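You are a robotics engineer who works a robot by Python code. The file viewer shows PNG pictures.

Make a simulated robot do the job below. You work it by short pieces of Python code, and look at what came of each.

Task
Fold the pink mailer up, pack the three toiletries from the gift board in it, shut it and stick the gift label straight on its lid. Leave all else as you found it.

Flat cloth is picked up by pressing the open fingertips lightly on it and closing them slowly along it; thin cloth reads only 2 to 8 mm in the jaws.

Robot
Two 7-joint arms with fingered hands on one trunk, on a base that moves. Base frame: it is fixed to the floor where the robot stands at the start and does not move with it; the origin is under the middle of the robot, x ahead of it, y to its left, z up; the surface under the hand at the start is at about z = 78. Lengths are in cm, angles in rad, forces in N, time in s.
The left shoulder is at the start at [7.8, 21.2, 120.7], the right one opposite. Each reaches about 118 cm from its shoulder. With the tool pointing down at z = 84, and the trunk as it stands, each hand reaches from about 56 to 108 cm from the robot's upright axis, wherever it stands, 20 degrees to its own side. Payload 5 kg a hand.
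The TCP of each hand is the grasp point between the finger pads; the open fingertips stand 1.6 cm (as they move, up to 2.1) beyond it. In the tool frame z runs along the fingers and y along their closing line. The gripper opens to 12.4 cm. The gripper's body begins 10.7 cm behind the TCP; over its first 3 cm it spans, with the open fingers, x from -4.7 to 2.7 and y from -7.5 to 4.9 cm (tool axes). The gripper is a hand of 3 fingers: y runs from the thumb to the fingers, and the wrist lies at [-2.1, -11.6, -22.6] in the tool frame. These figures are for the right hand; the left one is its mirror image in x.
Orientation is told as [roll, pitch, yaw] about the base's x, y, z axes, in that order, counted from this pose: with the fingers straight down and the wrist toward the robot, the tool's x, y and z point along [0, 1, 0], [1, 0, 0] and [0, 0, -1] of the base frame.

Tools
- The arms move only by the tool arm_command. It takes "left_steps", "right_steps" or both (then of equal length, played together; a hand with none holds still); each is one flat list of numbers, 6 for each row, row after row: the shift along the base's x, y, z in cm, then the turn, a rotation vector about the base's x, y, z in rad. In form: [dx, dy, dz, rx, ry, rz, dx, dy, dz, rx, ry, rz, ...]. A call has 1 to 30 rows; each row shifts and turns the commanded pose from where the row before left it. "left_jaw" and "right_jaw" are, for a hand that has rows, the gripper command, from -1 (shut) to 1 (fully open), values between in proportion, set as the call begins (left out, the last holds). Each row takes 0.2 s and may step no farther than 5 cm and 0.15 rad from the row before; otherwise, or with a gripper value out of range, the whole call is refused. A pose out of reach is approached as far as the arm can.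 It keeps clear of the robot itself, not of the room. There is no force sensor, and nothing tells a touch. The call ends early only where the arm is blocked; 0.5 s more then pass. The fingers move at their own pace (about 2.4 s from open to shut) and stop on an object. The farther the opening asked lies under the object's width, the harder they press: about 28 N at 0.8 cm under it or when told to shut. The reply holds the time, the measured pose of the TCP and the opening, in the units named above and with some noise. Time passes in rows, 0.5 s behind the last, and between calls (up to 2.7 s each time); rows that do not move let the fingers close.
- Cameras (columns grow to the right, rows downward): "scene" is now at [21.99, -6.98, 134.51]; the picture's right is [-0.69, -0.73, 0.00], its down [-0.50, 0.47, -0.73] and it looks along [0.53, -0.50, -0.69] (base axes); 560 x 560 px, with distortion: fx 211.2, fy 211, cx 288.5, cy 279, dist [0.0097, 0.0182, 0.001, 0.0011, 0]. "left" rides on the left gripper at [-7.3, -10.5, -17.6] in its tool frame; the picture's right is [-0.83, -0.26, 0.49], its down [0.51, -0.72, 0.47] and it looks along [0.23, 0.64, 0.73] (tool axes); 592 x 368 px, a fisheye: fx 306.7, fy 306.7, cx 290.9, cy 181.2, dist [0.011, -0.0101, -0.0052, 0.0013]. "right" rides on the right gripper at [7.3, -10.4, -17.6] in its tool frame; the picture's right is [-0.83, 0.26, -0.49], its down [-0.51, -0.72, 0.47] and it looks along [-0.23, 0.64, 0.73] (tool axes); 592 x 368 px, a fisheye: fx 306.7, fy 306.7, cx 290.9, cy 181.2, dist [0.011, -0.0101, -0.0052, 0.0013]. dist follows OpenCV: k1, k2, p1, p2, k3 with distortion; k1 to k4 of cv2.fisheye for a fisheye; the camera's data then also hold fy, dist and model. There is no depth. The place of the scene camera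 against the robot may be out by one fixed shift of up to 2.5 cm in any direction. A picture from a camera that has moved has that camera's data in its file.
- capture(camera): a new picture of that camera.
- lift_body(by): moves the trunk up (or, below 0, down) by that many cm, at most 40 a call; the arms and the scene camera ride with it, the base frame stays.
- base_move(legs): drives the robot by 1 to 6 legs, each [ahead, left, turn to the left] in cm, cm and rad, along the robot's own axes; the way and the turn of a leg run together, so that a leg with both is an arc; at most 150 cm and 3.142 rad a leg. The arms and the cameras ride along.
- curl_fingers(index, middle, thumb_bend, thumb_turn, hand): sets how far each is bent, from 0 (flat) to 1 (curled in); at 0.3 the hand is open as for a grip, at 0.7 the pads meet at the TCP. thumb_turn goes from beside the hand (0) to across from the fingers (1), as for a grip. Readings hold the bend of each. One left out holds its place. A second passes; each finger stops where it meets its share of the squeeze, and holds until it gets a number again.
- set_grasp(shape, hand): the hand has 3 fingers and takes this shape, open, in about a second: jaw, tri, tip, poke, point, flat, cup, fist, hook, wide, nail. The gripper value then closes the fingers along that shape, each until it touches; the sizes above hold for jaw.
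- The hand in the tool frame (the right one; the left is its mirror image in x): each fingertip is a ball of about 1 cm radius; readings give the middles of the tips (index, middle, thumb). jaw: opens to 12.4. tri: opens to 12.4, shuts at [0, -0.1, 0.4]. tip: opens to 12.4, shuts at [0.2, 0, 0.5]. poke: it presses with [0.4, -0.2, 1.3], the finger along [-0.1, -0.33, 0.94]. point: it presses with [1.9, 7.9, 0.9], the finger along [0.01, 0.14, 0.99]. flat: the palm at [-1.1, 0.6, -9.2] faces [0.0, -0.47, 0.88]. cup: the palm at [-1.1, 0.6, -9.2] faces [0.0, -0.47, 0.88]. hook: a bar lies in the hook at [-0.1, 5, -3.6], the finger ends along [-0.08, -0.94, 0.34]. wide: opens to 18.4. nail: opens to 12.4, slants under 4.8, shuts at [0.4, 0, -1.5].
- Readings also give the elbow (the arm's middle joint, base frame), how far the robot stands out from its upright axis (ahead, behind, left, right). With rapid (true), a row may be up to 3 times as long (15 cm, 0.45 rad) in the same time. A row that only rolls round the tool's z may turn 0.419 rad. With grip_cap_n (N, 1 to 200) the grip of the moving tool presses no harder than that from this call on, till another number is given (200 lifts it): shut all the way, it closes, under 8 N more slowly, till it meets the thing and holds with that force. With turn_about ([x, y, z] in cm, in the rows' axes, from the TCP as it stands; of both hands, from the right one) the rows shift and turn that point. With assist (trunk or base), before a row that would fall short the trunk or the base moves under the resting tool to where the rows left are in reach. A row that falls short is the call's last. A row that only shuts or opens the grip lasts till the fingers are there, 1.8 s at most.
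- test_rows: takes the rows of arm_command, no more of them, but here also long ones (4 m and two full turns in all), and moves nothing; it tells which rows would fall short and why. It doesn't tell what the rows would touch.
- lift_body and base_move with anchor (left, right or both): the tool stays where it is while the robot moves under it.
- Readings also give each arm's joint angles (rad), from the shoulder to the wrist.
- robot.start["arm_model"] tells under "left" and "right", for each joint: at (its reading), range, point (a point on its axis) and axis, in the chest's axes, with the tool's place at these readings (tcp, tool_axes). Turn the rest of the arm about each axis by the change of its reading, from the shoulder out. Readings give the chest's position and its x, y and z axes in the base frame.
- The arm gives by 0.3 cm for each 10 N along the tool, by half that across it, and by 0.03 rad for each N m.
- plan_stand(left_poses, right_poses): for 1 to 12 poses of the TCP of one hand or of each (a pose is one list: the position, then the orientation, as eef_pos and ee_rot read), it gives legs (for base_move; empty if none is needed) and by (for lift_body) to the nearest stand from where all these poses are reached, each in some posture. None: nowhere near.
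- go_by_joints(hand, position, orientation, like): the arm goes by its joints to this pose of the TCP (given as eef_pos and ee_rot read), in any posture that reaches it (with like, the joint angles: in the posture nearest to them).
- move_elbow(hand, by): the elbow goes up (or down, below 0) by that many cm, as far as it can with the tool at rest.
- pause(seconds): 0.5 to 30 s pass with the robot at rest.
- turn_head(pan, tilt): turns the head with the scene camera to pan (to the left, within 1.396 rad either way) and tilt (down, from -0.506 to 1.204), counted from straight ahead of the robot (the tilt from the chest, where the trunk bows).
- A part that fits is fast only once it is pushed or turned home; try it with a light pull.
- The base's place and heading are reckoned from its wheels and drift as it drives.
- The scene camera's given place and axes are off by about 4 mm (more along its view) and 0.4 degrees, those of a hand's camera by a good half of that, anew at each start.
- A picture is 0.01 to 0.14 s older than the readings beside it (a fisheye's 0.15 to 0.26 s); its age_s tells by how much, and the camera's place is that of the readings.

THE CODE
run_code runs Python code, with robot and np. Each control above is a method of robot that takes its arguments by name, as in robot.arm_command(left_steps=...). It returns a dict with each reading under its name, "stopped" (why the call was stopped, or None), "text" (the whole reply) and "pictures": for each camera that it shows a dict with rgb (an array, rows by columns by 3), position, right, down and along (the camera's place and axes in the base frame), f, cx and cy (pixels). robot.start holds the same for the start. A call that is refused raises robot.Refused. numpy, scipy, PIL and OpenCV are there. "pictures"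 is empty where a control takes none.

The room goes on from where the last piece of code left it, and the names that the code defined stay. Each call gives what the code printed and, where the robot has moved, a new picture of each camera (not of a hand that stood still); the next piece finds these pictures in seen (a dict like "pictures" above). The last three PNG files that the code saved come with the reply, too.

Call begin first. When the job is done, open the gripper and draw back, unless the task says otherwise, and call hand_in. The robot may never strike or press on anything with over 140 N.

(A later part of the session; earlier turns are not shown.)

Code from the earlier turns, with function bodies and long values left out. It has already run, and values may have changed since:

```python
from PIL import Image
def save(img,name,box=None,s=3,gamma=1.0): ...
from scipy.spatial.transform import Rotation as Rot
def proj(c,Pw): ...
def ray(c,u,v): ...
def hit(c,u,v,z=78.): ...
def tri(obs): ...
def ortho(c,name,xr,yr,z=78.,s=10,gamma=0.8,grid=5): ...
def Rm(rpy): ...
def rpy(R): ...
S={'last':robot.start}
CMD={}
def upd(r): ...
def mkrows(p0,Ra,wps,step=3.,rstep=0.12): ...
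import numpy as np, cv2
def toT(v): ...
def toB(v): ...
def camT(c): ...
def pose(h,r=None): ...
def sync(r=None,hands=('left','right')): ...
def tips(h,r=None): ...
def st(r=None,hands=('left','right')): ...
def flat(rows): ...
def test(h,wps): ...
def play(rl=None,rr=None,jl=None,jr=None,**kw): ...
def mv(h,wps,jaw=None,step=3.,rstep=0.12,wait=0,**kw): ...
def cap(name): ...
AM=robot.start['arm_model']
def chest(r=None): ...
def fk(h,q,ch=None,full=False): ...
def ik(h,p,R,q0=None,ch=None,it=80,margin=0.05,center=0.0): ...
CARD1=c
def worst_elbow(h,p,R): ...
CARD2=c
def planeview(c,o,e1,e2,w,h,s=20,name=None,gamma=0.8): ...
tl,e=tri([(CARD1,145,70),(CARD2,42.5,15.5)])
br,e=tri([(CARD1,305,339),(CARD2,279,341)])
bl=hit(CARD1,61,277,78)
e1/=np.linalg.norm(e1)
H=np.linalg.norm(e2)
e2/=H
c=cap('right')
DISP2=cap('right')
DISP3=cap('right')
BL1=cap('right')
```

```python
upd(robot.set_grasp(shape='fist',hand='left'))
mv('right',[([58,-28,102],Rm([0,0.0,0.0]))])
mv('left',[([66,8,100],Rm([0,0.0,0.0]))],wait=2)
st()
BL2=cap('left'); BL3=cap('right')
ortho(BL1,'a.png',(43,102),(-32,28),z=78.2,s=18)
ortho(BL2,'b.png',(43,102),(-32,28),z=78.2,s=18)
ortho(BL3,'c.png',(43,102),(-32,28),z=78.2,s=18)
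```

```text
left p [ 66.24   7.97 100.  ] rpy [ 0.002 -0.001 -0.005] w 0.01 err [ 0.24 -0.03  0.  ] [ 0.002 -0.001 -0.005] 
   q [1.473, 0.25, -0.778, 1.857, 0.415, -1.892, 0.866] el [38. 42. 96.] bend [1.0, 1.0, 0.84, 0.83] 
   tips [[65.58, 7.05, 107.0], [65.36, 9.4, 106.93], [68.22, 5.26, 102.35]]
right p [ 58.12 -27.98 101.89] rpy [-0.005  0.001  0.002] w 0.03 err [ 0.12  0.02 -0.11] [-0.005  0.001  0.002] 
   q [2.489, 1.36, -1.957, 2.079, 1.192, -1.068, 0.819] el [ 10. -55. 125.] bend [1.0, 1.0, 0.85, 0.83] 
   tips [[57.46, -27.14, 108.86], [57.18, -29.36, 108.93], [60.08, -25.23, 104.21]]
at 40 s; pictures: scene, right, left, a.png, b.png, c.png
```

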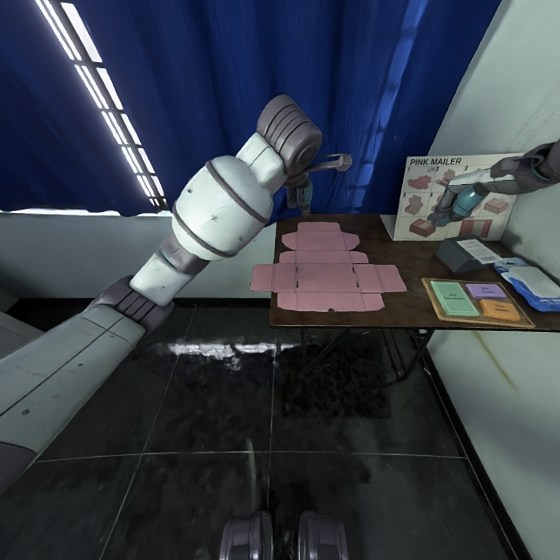

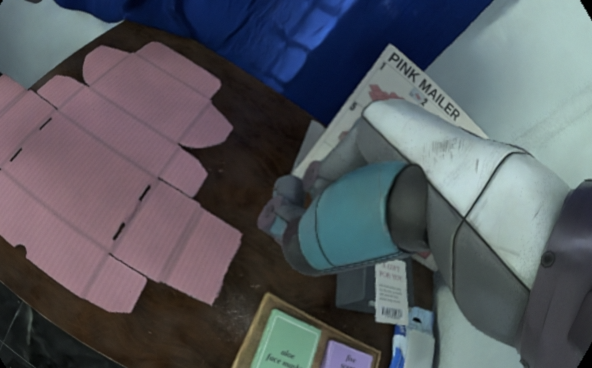

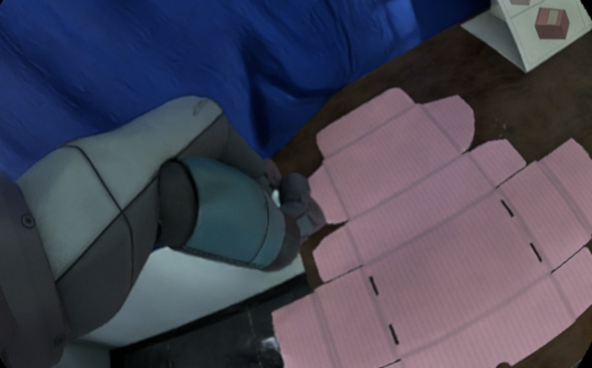

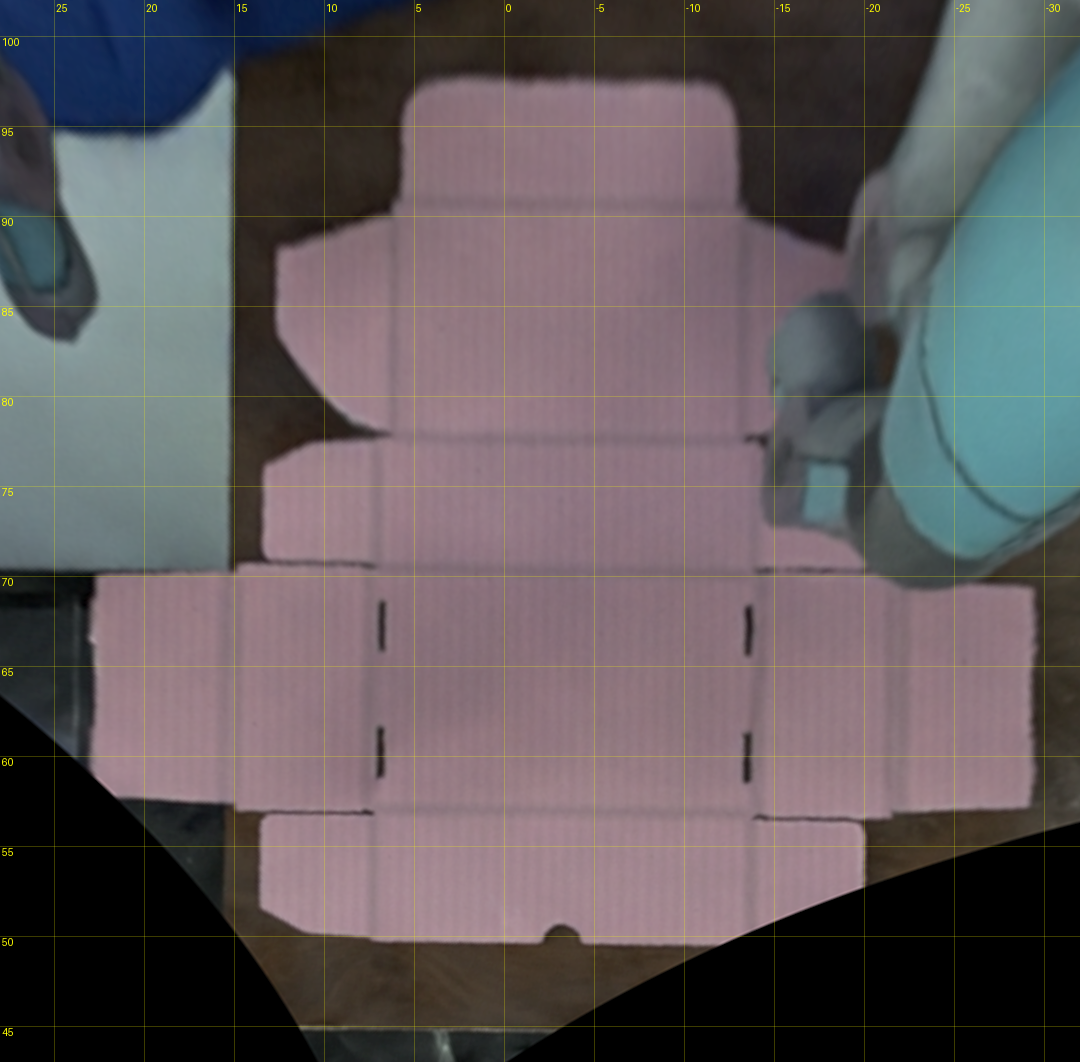

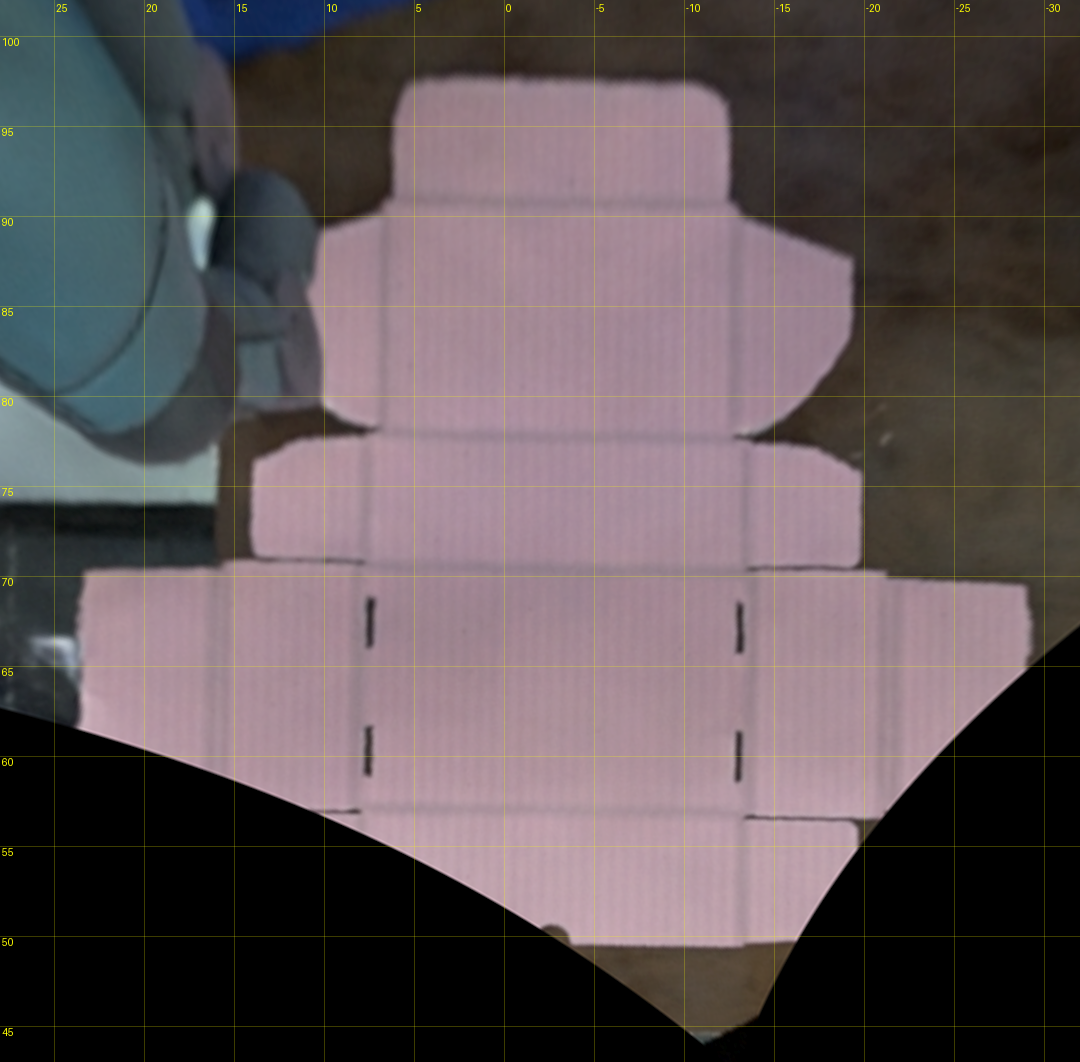

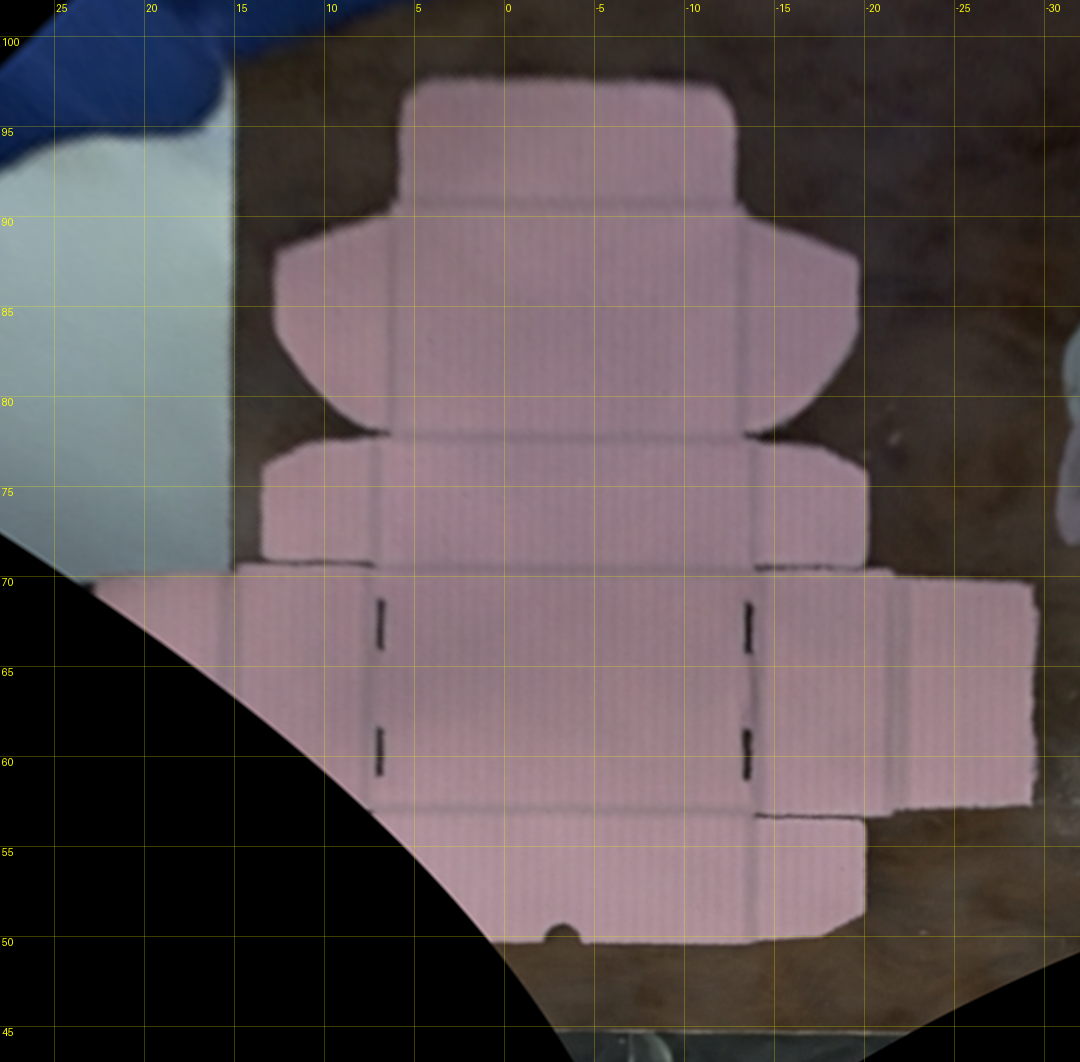

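```python
mv('left',[([70,8,98],Rm([0,0.0,0.0]))])
mv('right',[([70,-16,97],Rm([0,-0.7,1.0]))],wait=2)
st()
SH={}
ims=[]
for shp in ['point','poke','jaw','nail','flat','hook']:
    r=upd(robot.set_grasp(shape=shp,hand='left'))
    upd(robot.pause(seconds=0.6)); r=S['last']
    c=cap('right'); SH[shp]=(c,pose('left'),r['left_fingertips'],r['left_bend'])
    print(shp,r['left_bend'],r['left_fingertips'],r['left_gripper_width'])
    p,R=pose('left')
    im=planeview(c,p+R@np.array([0,16,-28]),-R[:,1],R[:,2],34,33,s=13,gamma=0.7)
    ims.append(im)
Image.fromarray(np.vstack([np.hstack(ims[:3]),np.hstack(ims[3:])])).save('a.png')
```

```text
left p [70.14  7.86 97.98] rpy [ 0.    -0.001 -0.005] w 0.01 err [ 0.14 -0.14 -0.02] [-0.    -0.001 -0.005] 
   q [1.482, 0.236, -0.78, 1.749, 0.401, -1.805, 0.826] el [39. 41. 96.] bend [1.0, 1.0, 0.84, 0.83] 
   tips [[69.47, 6.95, 104.98], [69.26, 9.3, 104.91], [72.11, 5.16, 100.33]]
right p [ 69.94 -15.89  96.89] rpy [ 0.001 -0.705  0.997] w 0.03 err [-0.06  0.11 -0.11] [ 0.005 -0.002 -0.002] 
   q [1.639, 1.168, -1.286, 1.625, 2.735, -0.559, -1.438] el [ 18. -52. 112.] bend [1.0, 1.0, 0.85, 0.83] 
   tips [[66.54, -19.67, 101.77], [68.27, -21.09, 101.63], [67.63, -14.43, 99.94]]
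point [0.28, 1.0, 1.0, 0.87] [[-1.81, 7.64, -0.11], [1.28, -0.93, -7.04], [-2.28, 3.69, -3.16]] 11.92
poke [0.71, 0.93, 1.0, 1.0] [[-0.59, -0.02, 0.41], [1.24, -0.42, -5.63], [-0.74, -0.41, -4.98]] 0.01
jaw [0.31, 0.3, 0.34, 0.97] [[-0.79, 6.93, 0.35], [1.52, 7.07, 0.5], [0.04, -7.18, 0.2]] 11.58
nail [0.31, 0.93, 0.34, 0.97] [[0.02, 7.14, 0.32], [1.31, -0.42, -5.72], [0.04, -7.18, 0.2]] 10.98
flat [0.0, 0.0, 0.32, 0.01] [[-1.64, 11.88, -3.02], [1.52, 13.07, -2.39], [-5.16, 6.88, -5.72]] 0.02
hook [0.59, 0.52, 0.78, 0.13] [[-1.21, 4.28, -2.01], [1.4, 4.74, -1.18], [-6.21, 5.87, -5.1]] 3.98
at 55 s; pictures: scene, right, left, a.png
```

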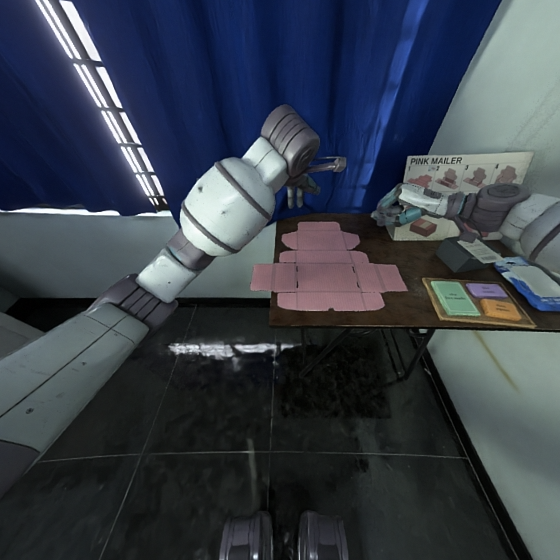

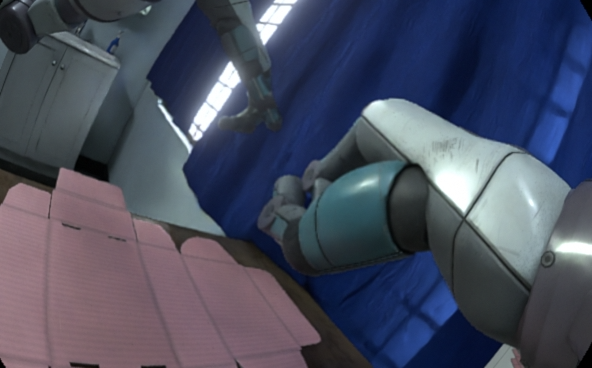

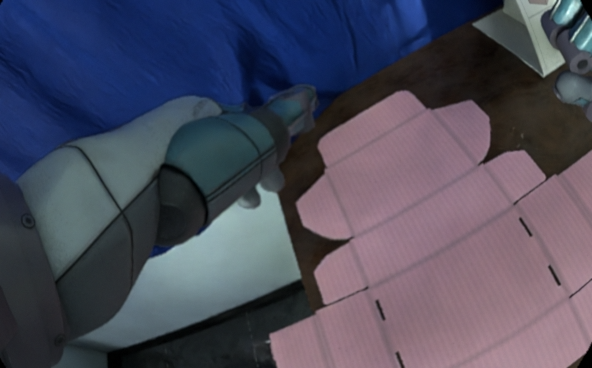

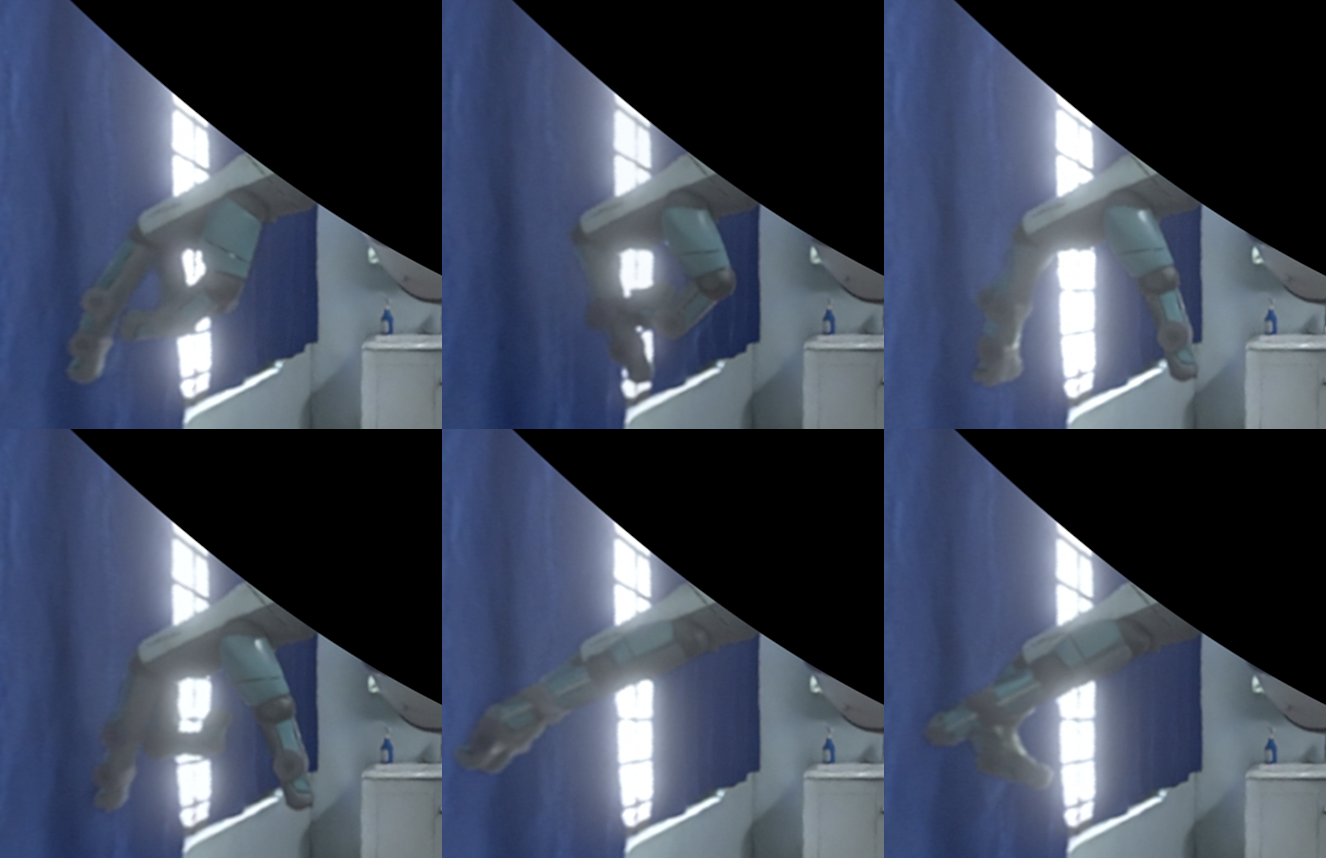

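```python
mv('right',[([60,-20,98],Rm([0,0,0.2]))])
upd(robot.set_grasp(shape='jaw',hand='left'))
FB={}
for b in [0,0.15,0.3,0.4,0.5,0.6,0.7,0.85,1.0]:
    upd(robot.curl_fingers(index=b,middle=b,thumb_bend=0.3,thumb_turn=0.0,hand='left')); r=upd(robot.pause(seconds=0.5))
    FB[b]=r['left_fingertips']; print(b,r['left_bend'],r['left_fingertips'])
upd(robot.curl_fingers(index=0.1,middle=0.1,hand='left'))
for tt in [0,0.33,0.66,1.0]:
    for tb in [0,0.33,0.66,1.0]:
        upd(robot.curl_fingers(thumb_bend=tb,thumb_turn=tt,hand='left')); r=upd(robot.pause(seconds=0.8))
        print(tt,tb,r['left_bend'][2:],r['left_fingertips'][2])
```

```text
0 [0.16, 0.04, 0.31, 0.7] [[-1.39, 9.42, -0.73], [1.5, 12.62, -1.84], [-5.6, -7.41, -0.64]]
0.15 [0.15, 0.15, 0.33, 0.41] [[-1.14, 9.58, -0.92], [1.47, 10.38, -0.38], [-10.29, -6.3, -3.82]]
0.3 [0.32, 0.3, 0.34, 0.05] [[-0.83, 6.61, 0.48], [1.47, 7.24, 0.54], [-13.41, -3.67, -9.47]]
0.4 [0.39, 0.4, 0.34, 0.03] [[-0.86, 5.75, 0.46], [1.54, 5.68, 0.54], [-13.36, -3.37, -9.81]]
0.5 [0.5, 0.49, 0.34, 0.03] [[-0.86, 4.09, 0.51], [1.49, 4.05, 0.47], [-13.36, -3.37, -9.81]]
0.6 [0.6, 0.6, 0.34, 0.03] [[-0.96, 2.51, 0.48], [1.65, 2.47, 0.6], [-13.36, -3.37, -9.81]]
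0.7 [0.69, 0.69, 0.34, 0.03] [[-0.86, 0.97, 0.51], [1.65, 0.99, 0.55], [-13.36, -3.37, -9.81]]
0.85 [0.78, 0.82, 0.34, 0.03] [[-0.83, -1.1, -1.13], [1.44, -1.48, -2.51], [-13.36, -3.37, -9.81]]
1.0 [0.88, 0.96, 0.34, 0.03] [[-0.64, -2.08, -3.91], [1.4, -1.64, -6.18], [-13.36, -3.37, -9.81]]
0 0 [0.0, 0.04] [-13.31, -5.72, -11.1]
0 0.33 [0.33, 0.01] [-13.45, -2.97, -9.55]
0 0.66 [0.34, 0.06] [-12.61, 0.17, -8.56]
0 1.0 [1.0, 0.23] [-6.73, 4.89, -6.15]
0.33 0 [0.04, 0.32] [-11.02, -8.16, -5.93]
0.33 0.33 [0.33, 0.29] [-11.09, -5.51, -4.41]
0.33 0.66 [0.42, 0.3] [-9.41, -0.63, -3.34]
0.33 1.0 [1.0, 0.28] [-4.57, 4.57, -5.24]
0.66 0 [0.05, 0.52] [-8.58, -9.13, -3.44]
0.66 0.33 [0.32, 0.69] [-6.22, -6.93, -0.9]
0.66 0.66 [0.18, 0.72] [-5.62, -3.84, -0.17]
0.66 1.0 [0.99, 0.39] [-4.38, 3.04, -2.57]
1.0 0 [0.03, 0.61] [-6.83, -9.61, -2.52]
1.0 0.33 [0.33, 0.99] [-0.07, -6.79, 0.26]
1.0 0.66 [0.18, 1.0] [0.41, -4.16, 0.69]
1.0 1.0 [1.0, 0.78] [-1.24, 3.0, -1.78]
at 107 s; pictures: scene, right, left
```

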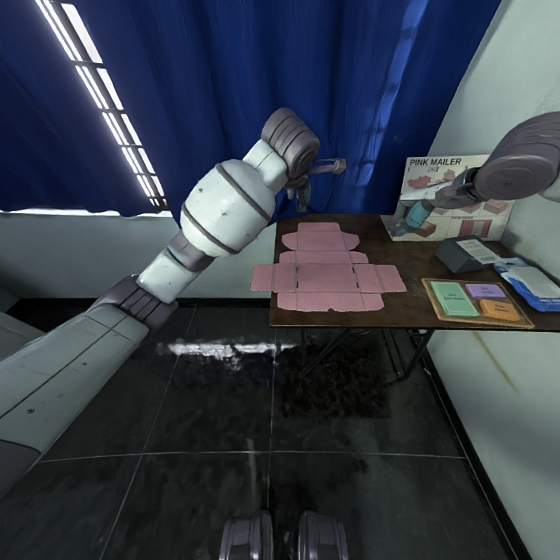

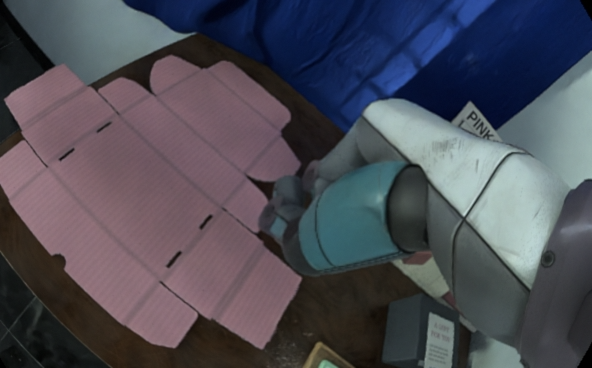

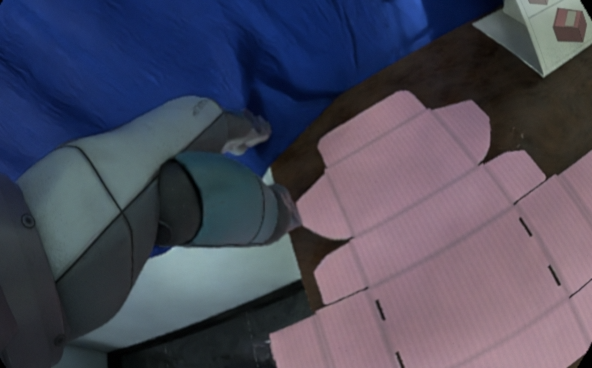

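```python
def settle(h,maxn=8):
    prev=None
    for i in range(maxn):
        r=upd(robot.pause(seconds=0.7)); t=np.array(r[h+'_fingertips'])
        if prev is not None and np.abs(t-prev).max()<0.12: break
        prev=t
    return np.array(r[h+'_fingertips'])
def at(tip_world,R,off): return (np.array(tip_world,float)-R@np.array(off,float),R)
mv('left',[([62,32,98],Rm([0,0,-0.6]))])
upd(robot.set_grasp(shape='flat',hand='right')); settle('right')
upd(robot.curl_fingers(index=0.3,middle=0.3,hand='right')); ft=settle('right'); print(ft)
OFFR=ft[:2].mean(0)
RH=Rm([0,-0.4,0.25])
mv('right',[at([62.5,-3,88],RH,OFFR),at([62.5,-3,80.6],RH,OFFR)],wait=2)
st()
for z in [80.0,79.6,79.3,79.0,78.8]:
    mv('right',[at([62.5,-3,z],RH,OFFR)],wait=1)
    p,R=pose('right'); print(z,np.round(tips('right')[:2,2],2),np.round(p-CMD['right'][0],2),np.round(Rot.from_matrix(R@CMD['right'][1].T).as_rotvec(),3),S['last']['right_bend'])
```

```text
[[ 0.89  7.12  0.35]
 [-1.48  7.15  0.59]
 [ 5.01  6.84 -5.79]]
left p [62.3  31.71 98.07] rpy [-0.001 -0.003 -0.6  ] w 6.01 err [ 0.3  -0.29  0.07] [-0.003 -0.002 -0.   ] 
   q [1.257, 0.744, -0.466, 1.99, 1.037, -1.538, 0.15] el [25. 64. 97.] bend [0.1, 0.1, 1.0, 0.27] 
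   tips [[70.13, 24.74, 99.49], [72.45, 26.6, 98.9], [63.74, 25.38, 103.3]]
right p [55.88 -4.44 78.17] rpy [-0.003 -0.404  0.246] w 5.98 err [-0.01 -0.05 -0.08] [-0.002 -0.005 -0.005] 
   q [1.693, 1.056, -1.815, 2.211, -0.11, -0.939, 1.609] el [ 22. -50. 110.] bend [0.3, 0.3, 0.33, 0.17] 
   tips [[62.14, -1.95, 80.64], [62.84, -4.22, 80.44], [58.55, 1.42, 86.17]]
80.0 [79.99 79.79] [-0.08  0.01 -0.13] [-0.003 -0.005 -0.004] [0.3, 0.3, 0.33, 0.17]
79.6 [79.68 79.48] [ 0.11  0.06 -0.05] [-0.003 -0.006 -0.004] [0.3, 0.3, 0.33, 0.17]
79.3 [79.33 79.13] [-0.01  0.14 -0.08] [-0.003 -0.003 -0.006] [0.3, 0.3, 0.33, 0.17]
79.0 [79.17 79.18] [-0.24  0.1   0.04] [-0.001 -0.012 -0.005] [0.31, 0.3, 0.33, 0.17]
78.8 [79.   79.27] [-0.12  0.15  0.29] [-0.002 -0.018 -0.006] [0.31, 0.31, 0.33, 0.17]
at 121 s; pictures: scene, right, left
```

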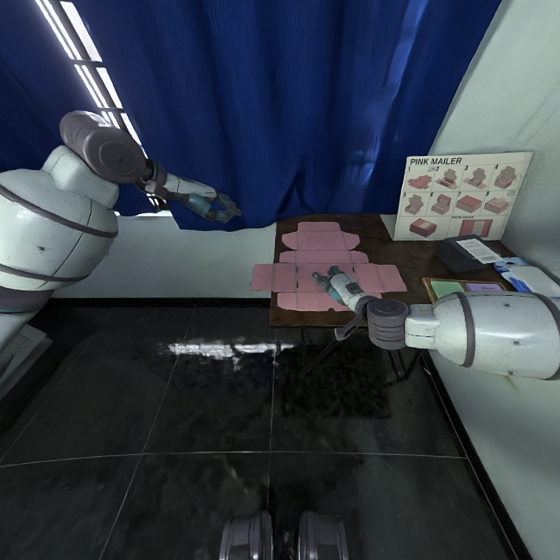

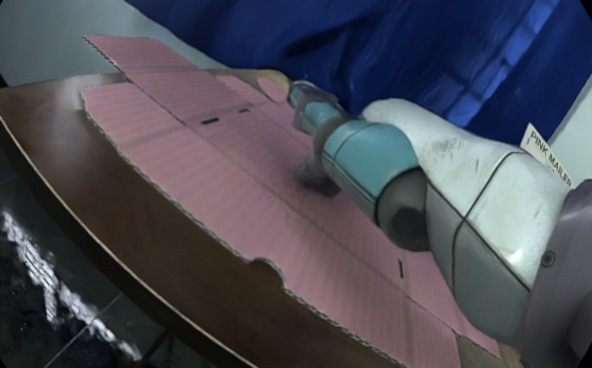

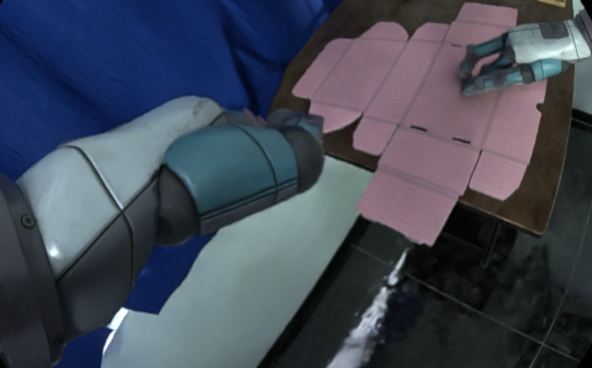

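```python
mv('right',[at([62.5,2,78.85],RH,OFFR)],step=1.0,wait=1)
st(hands=['right'])
c=cap('left'); ortho(c,'a.png',(43,102),(-28,36),z=78.2,s=16)
```

```text
right p [55.73  0.72 76.81] rpy [-0.005 -0.417  0.243] w 6.0 err [-0.15  0.11  0.31] [-0.    -0.018 -0.009] 
   q [1.667, 0.935, -1.815, 2.192, -0.138, -1.049, 1.635] el [ 26. -46. 108.] bend [0.3, 0.31, 0.33, 0.17] 
   tips [[61.93, 3.17, 79.32], [62.41, 1.01, 79.13], [58.32, 6.55, 84.85]]
at 123 s; pictures: scene, right, a.png
```

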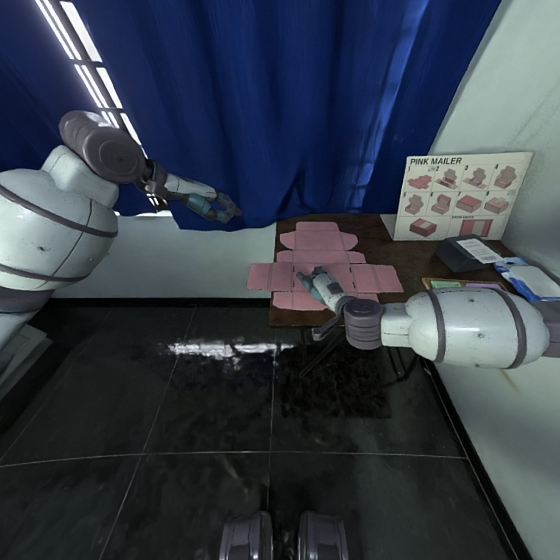

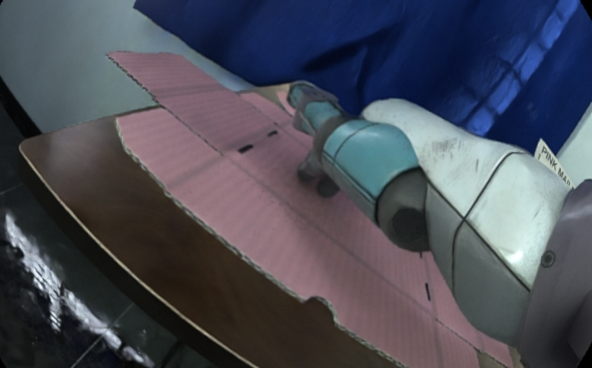

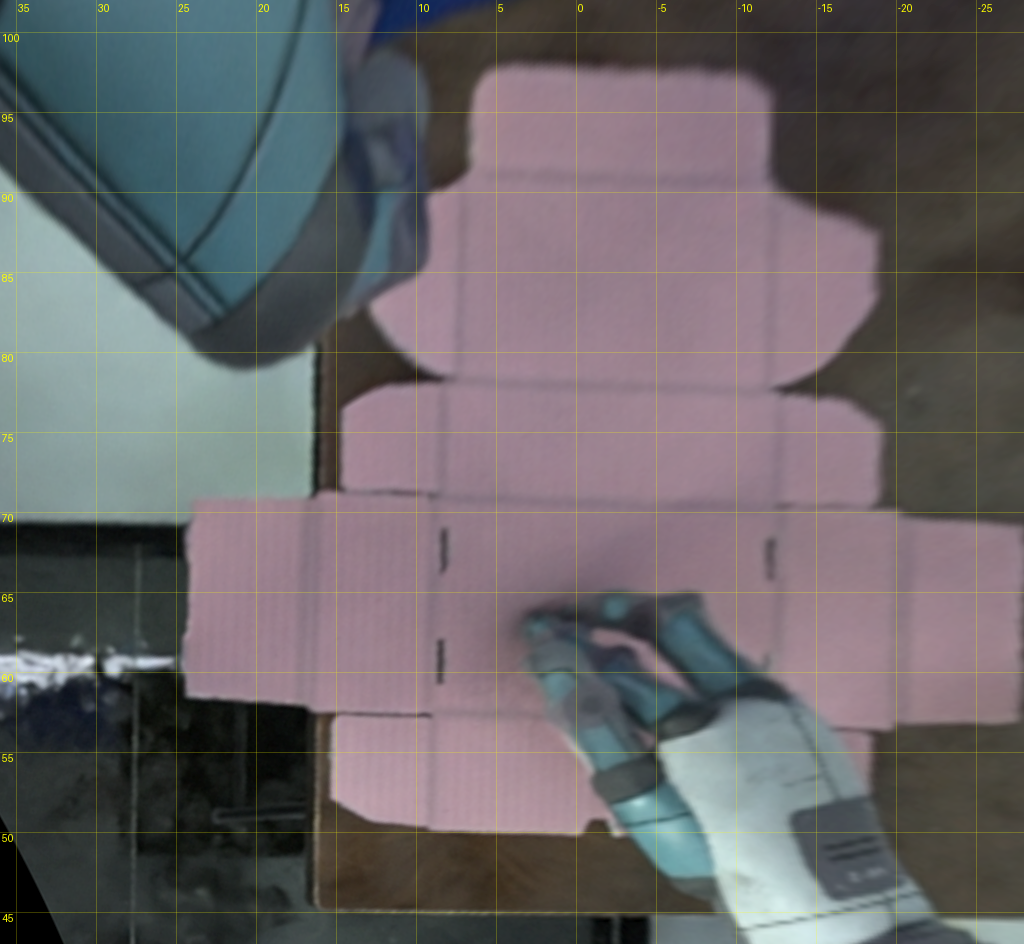

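```python
mv('right',[at([62.5,2,81.5],RH,OFFR)])
def Rax(y,z):
    z=np.array(z,float);z/=np.linalg.norm(z);y=np.array(y,float);y-=z*(y@z);y/=np.linalg.norm(y);return np.array([np.cross(y,z),y,z]).T
rng=np.random.default_rng(0)
def iks(h,p,R,n=12,ch=None,show=True):
    out=[];rg=np.array(AM[h]['range'])
    for k in range(n):
        q0=S['last'][h+'_joint angles'] if k==0 else rng.uniform(rg[:,0]*0.7,rg[:,1]*0.7)
        q,e,er,pts=ik(h,np.array(p,float),R,q0,ch=ch,center=0.05,it=100)
        if e<0.2 and er<0.01 and not any(np.abs(q-o[0]).max()<0.5 for o in out): out.append((q,pts[3],k))
    if show:
        for q,el,k in out: print('  ',k,np.round(q,2),np.round(el))
    return out
Rup=Rax([0,0,-1],[0,-1,0]); Rdn=Rax([0,0,1],[0,-1,0])
print('palm up'); iks('left',[64.5,21.5,78.1],Rup)
print('palm down'); iks('left',[64.5,21.5,78.1],Rdn)
for a in (0,0.8,1.57,2.0):
    Rw=Rot.from_rotvec([0,-a,0]).as_matrix()@Rax([0,-0.6,-0.8],[0,-0.8,0.6])
    print('wall',a); iks('left',[68,17,78+4*a/2],Rw)
```

```text
palm up
   0 [ 1.    0.59 -0.51  1.49  1.59 -1.35  1.9 ] [20. 58. 87.]
   1 [ 1.55  0.87 -1.47  1.49  2.24 -0.85  1.7 ] [ 28.  67. 105.]
   2 [ 0.93  0.44 -0.29  1.49 -1.72  1.52 -1.26] [19. 52. 83.]
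   5 [ 1.47  0.86 -1.35  1.49 -0.99  0.9  -1.4 ] [ 27.  67. 103.]
   6 [ 1.14  0.73 -0.79  1.49 -1.35  1.16 -1.27] [22. 63. 93.]
palm down
   2 [ 1.08  0.27 -0.38  0.73 -0.49  1.74  1.27] [26. 44. 84.]
   3 [ 1.05  0.09  0.14  0.73  2.17 -1.87 -1.71] [26. 37. 83.]
   7 [ 1.33  0.47 -1.36  0.73  0.33  1.71  0.94] [31. 51. 92.]
wall 0
   0 [ 1.    0.32 -0.37  1.04  2.04 -1.43  1.44] [23. 47. 83.]
   2 [ 1.04  0.4  -0.54  1.04 -0.95  1.35 -1.75] [24. 50. 84.]
wall 0.8
   0 [ 1.07  0.23 -0.23  0.92  1.89 -1.53  0.65] [26. 43. 84.]
   9 [ 1.11  0.32 -0.45  0.92 -1.04  1.43 -2.54] [27. 46. 85.]
wall 1.57
   0 [ 1.14  0.24 -0.26  0.9   1.92 -1.51 -0.08] [29. 43. 86.]
   7 [ 1.14  0.01  0.25  0.9   1.43 -1.76 -0.05] [29. 34. 85.]
wall 2.0
   0 [ 1.15  0.26 -0.28  0.96  1.95 -1.49 -0.45] [29. 44. 86.]
   1 [ 1.51  0.56 -1.39  0.96 -0.16  1.19  2.3 ] [34. 55. 99.]
   3 [ 1.13  0.1   0.06  0.96 -1.53  1.67  2.73] [29. 37. 85.]
   7 [ 1.73  0.55 -1.9   0.96  0.31  1.2   2.08] [ 38.  55. 106.]
at 124 s; pictures: scene, right
```

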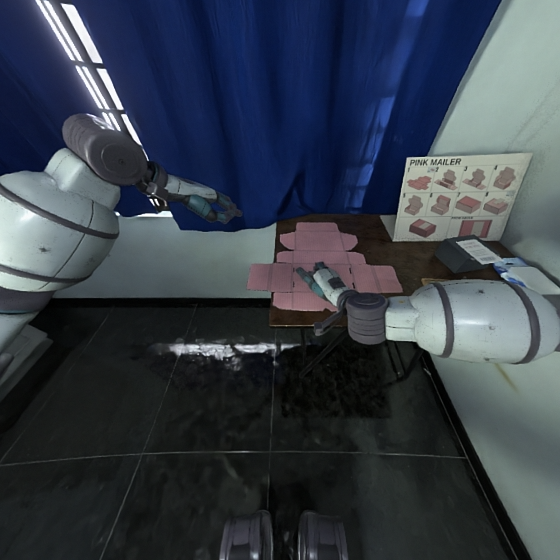

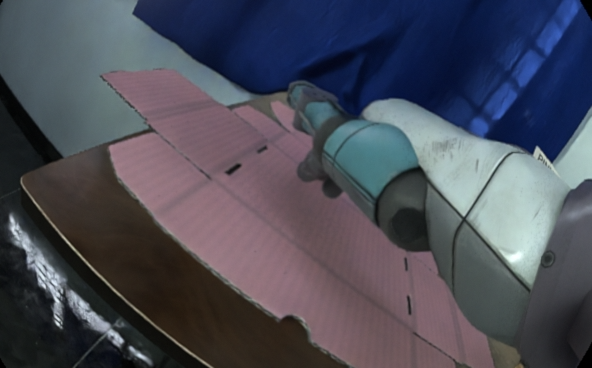

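```python
upd(robot.set_grasp(shape='jaw',hand='left'))
wps=[([63,34,92],Rm([0,-0.5,-1.57])),([64.5,33,78.1],Rup)]
test('left',wps)
mv('left',wps,jaw=-0.1,wait=3)
st(hands=['left'])
c=cap('left'); save(c['rgb'],'a.png',s=2)
ortho(c,'b.png',(43,102),(-28,36),z=78.2,s=16)
```

```text
every row is in reach
left fingertips at the last pose, as now bent (base frame): [[71.4, 15.0, 71.0], [69.0, 15.5, 71.1], [70.9, 15.2, 85.1]]
left p [64.29 32.91 78.15] rpy [ 2.513  1.571 -2.204] w 5.63 err [-0.21 -0.09  0.05] [-0.     0.    -0.004] 
   q [1.049, 0.777, -0.569, 1.414, 1.805, -1.356, 1.745] el [19. 65. 92.] bend [0.52, 0.52, 0.52, 1.0] 
   tips [[65.1, 32.41, 74.52], [62.65, 32.42, 74.32], [64.26, 32.61, 82.05]]
at 134 s; pictures: scene, left, a.png, b.png
```

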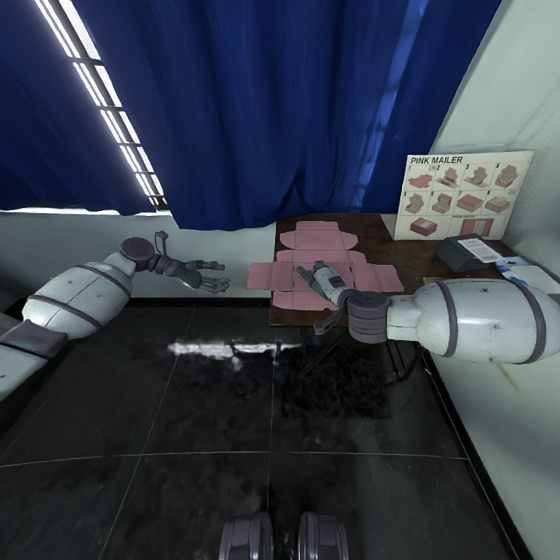

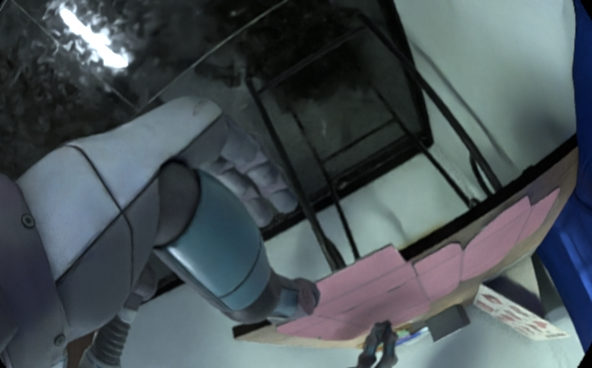

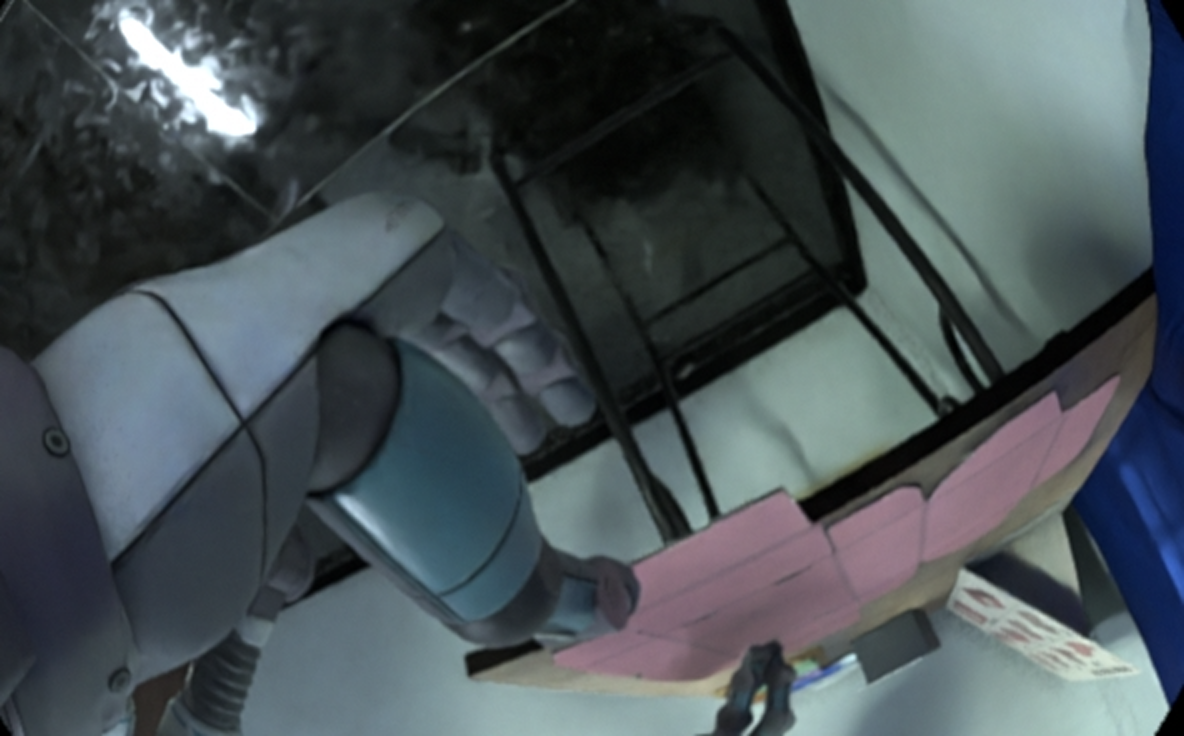

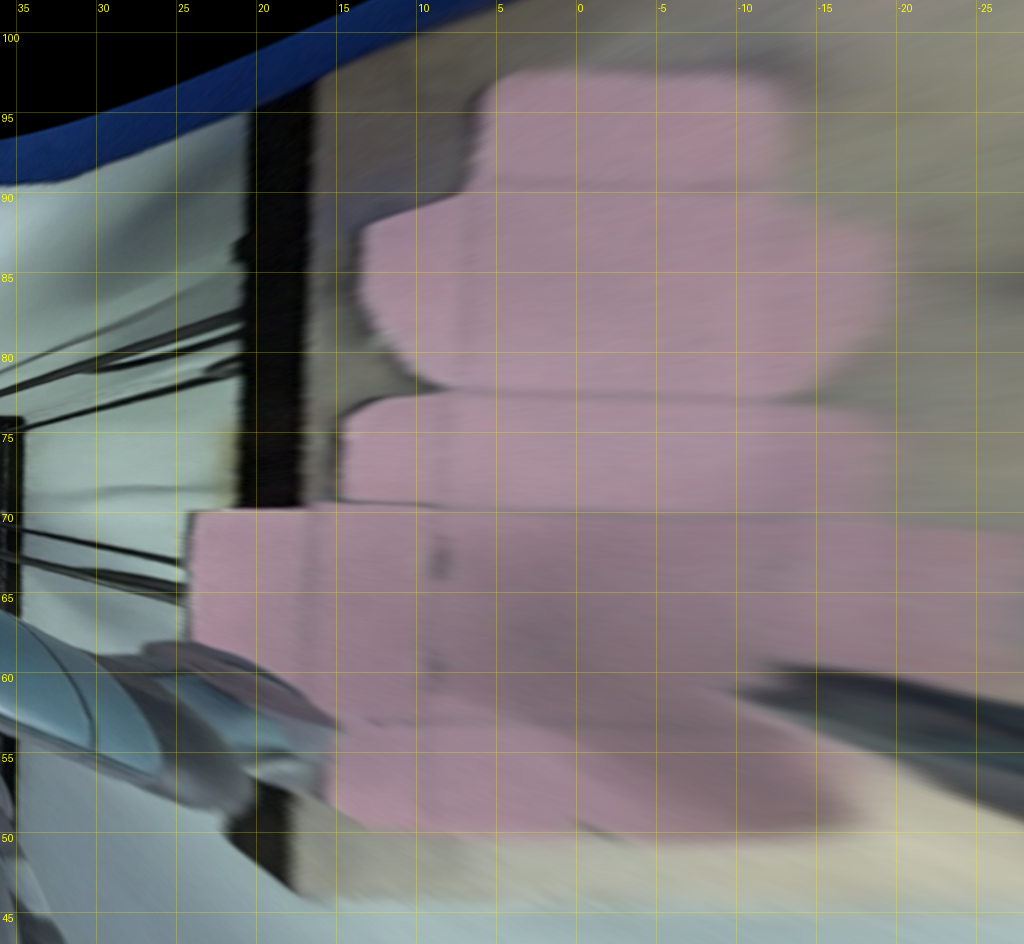

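```python
mv('right',[at([61,2,84],RH,OFFR)])
mv('left',[([64.5,21.2,78.15],Rup)],step=2,wait=1)
mv('left',[],jaw=-1,wait=8,grip_cap_n=15)
st(hands=['left'])
Rup2=Rot.from_euler('z',0.035).as_matrix()@Rup
mv('left',[([62.5,31.2,78.2],Rup2)],step=1.0,wait=2)
st(hands=['left'])
c=cap('scene'); ortho(c,'a.png',(43,102),(-24,40),z=78.2,s=16)
```

```text
left p [64.22 21.18 78.21] rpy [-0.439  1.569  1.137] w 0.01 err [-0.28 -0.02  0.06] [ 0.002 -0.001  0.005] 
   q [1.073, 0.675, -0.649, 1.518, 1.689, -1.248, 1.916] el [21. 61. 90.] bend [0.7, 0.71, 0.68, 1.0] 
   tips [[65.04, 20.74, 77.54], [62.66, 20.78, 77.64], [64.2, 20.89, 79.37]]
left p [62.23 31.07 78.12] rpy [-2.816  1.567 -1.212] w 0.01 err [-0.27 -0.13 -0.08] [-0.004 -0.001 -0.002] 
   q [0.986, 0.798, -0.555, 1.518, 1.787, -1.285, 1.813] el [17. 66. 91.] bend [0.7, 0.71, 0.68, 1.0] 
   tips [[63.06, 30.65, 77.45], [60.68, 30.62, 77.55], [62.22, 30.79, 79.28]]
at 143 s; pictures: scene, right, left, a.png
```

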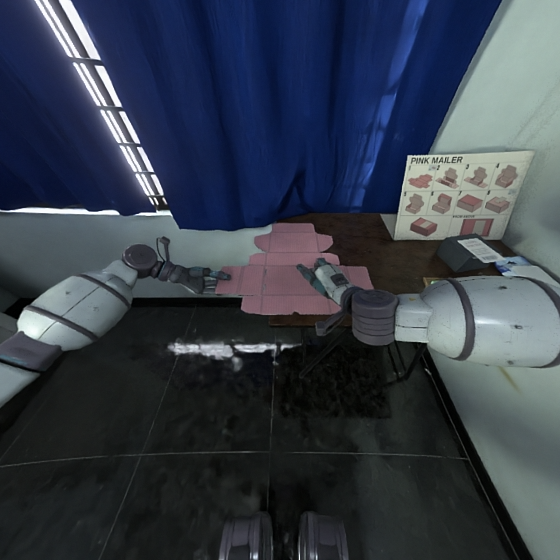

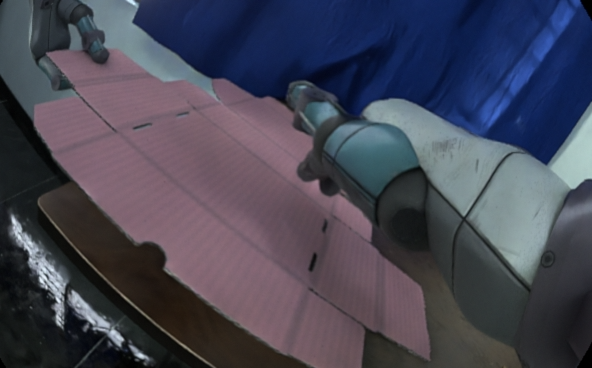

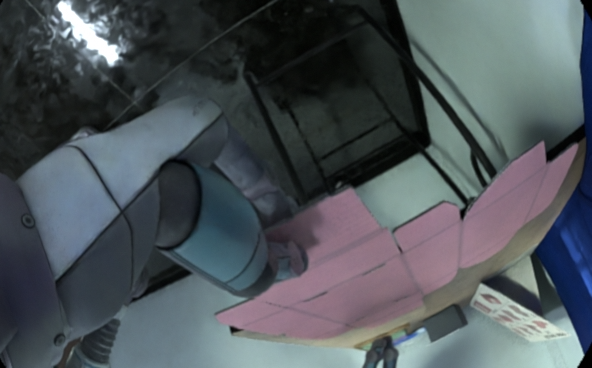

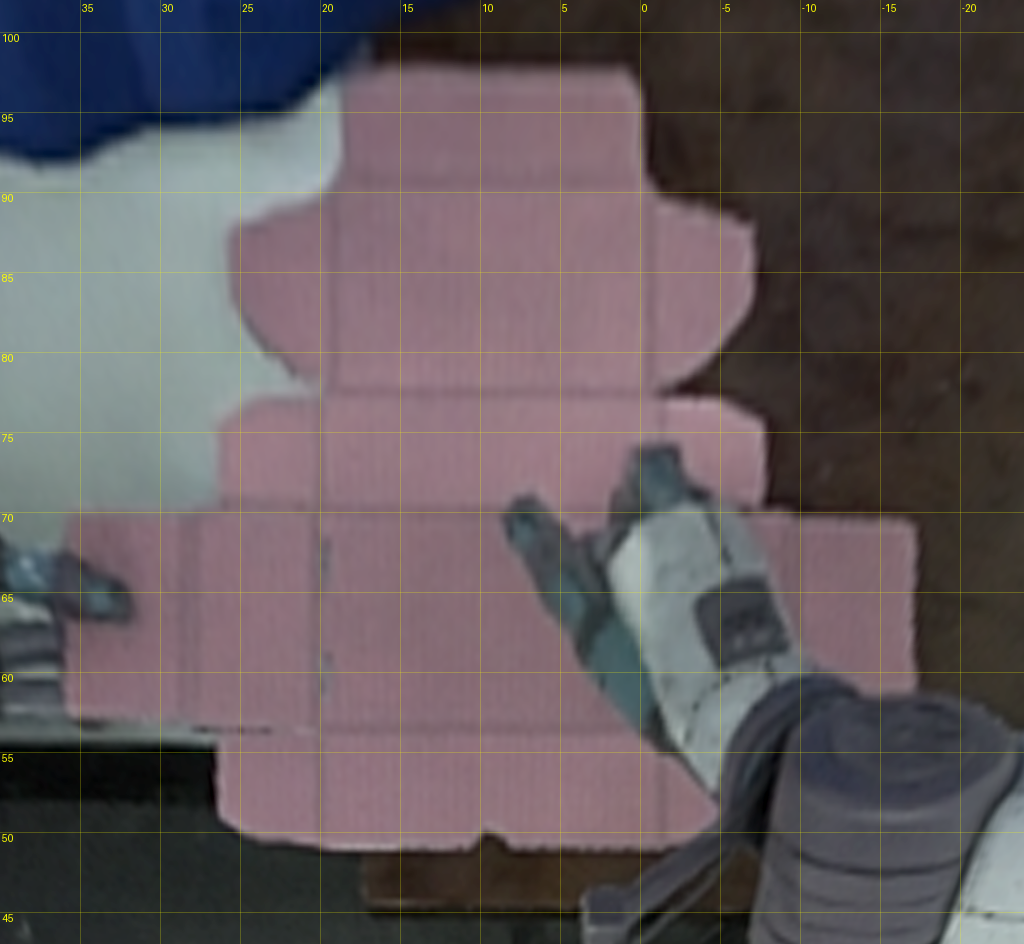

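```python
mv('left',[([55.5,31.2,78.2],Rup2)],step=1.0,wait=2)
mv('left',[],jaw=0,wait=6)
mv('left',[([55.5,42,78.2],Rup2)],step=2.0)
mv('right',[([52,-10,97],Rm([0,0,0.1]))],wait=2)
st()
cs=cap('scene'); cr=cap('right')
ortho(cs,'a.png',(35,94),(-24,40),z=78.2,s=16)
ortho(cr,'b.png',(35,94),(-24,40),z=78.2,s=16)
```

```text
left p [55.2  41.95 78.32] rpy [-2.962  1.569 -1.358] w 6.2 err [-0.3  -0.05  0.12] [-0.002 -0.    -0.002] 
   q [0.796, 1.002, -0.44, 1.585, 1.948, -1.292, 1.672] el [ 9. 72. 95.] bend [0.5, 0.5, 0.5, 1.0] 
   tips [[56.12, 41.5, 74.34], [53.61, 41.41, 74.36], [55.19, 41.63, 82.55]]
right p [ 51.92 -10.16  96.83] rpy [-0.002 -0.002  0.104] w 6.0 err [-0.08 -0.16 -0.17] [-0.002 -0.002  0.004] 
   q [2.176, 1.168, -1.712, 2.335, 0.96, -1.216, 1.185] el [ 20. -52. 122.] bend [0.3, 0.3, 0.33, 0.17] 
   tips [[58.85, -8.54, 96.46], [59.28, -10.92, 96.33], [58.19, -4.46, 102.62]]
at 152 s; pictures: scene, right, left, a.png, b.png
```

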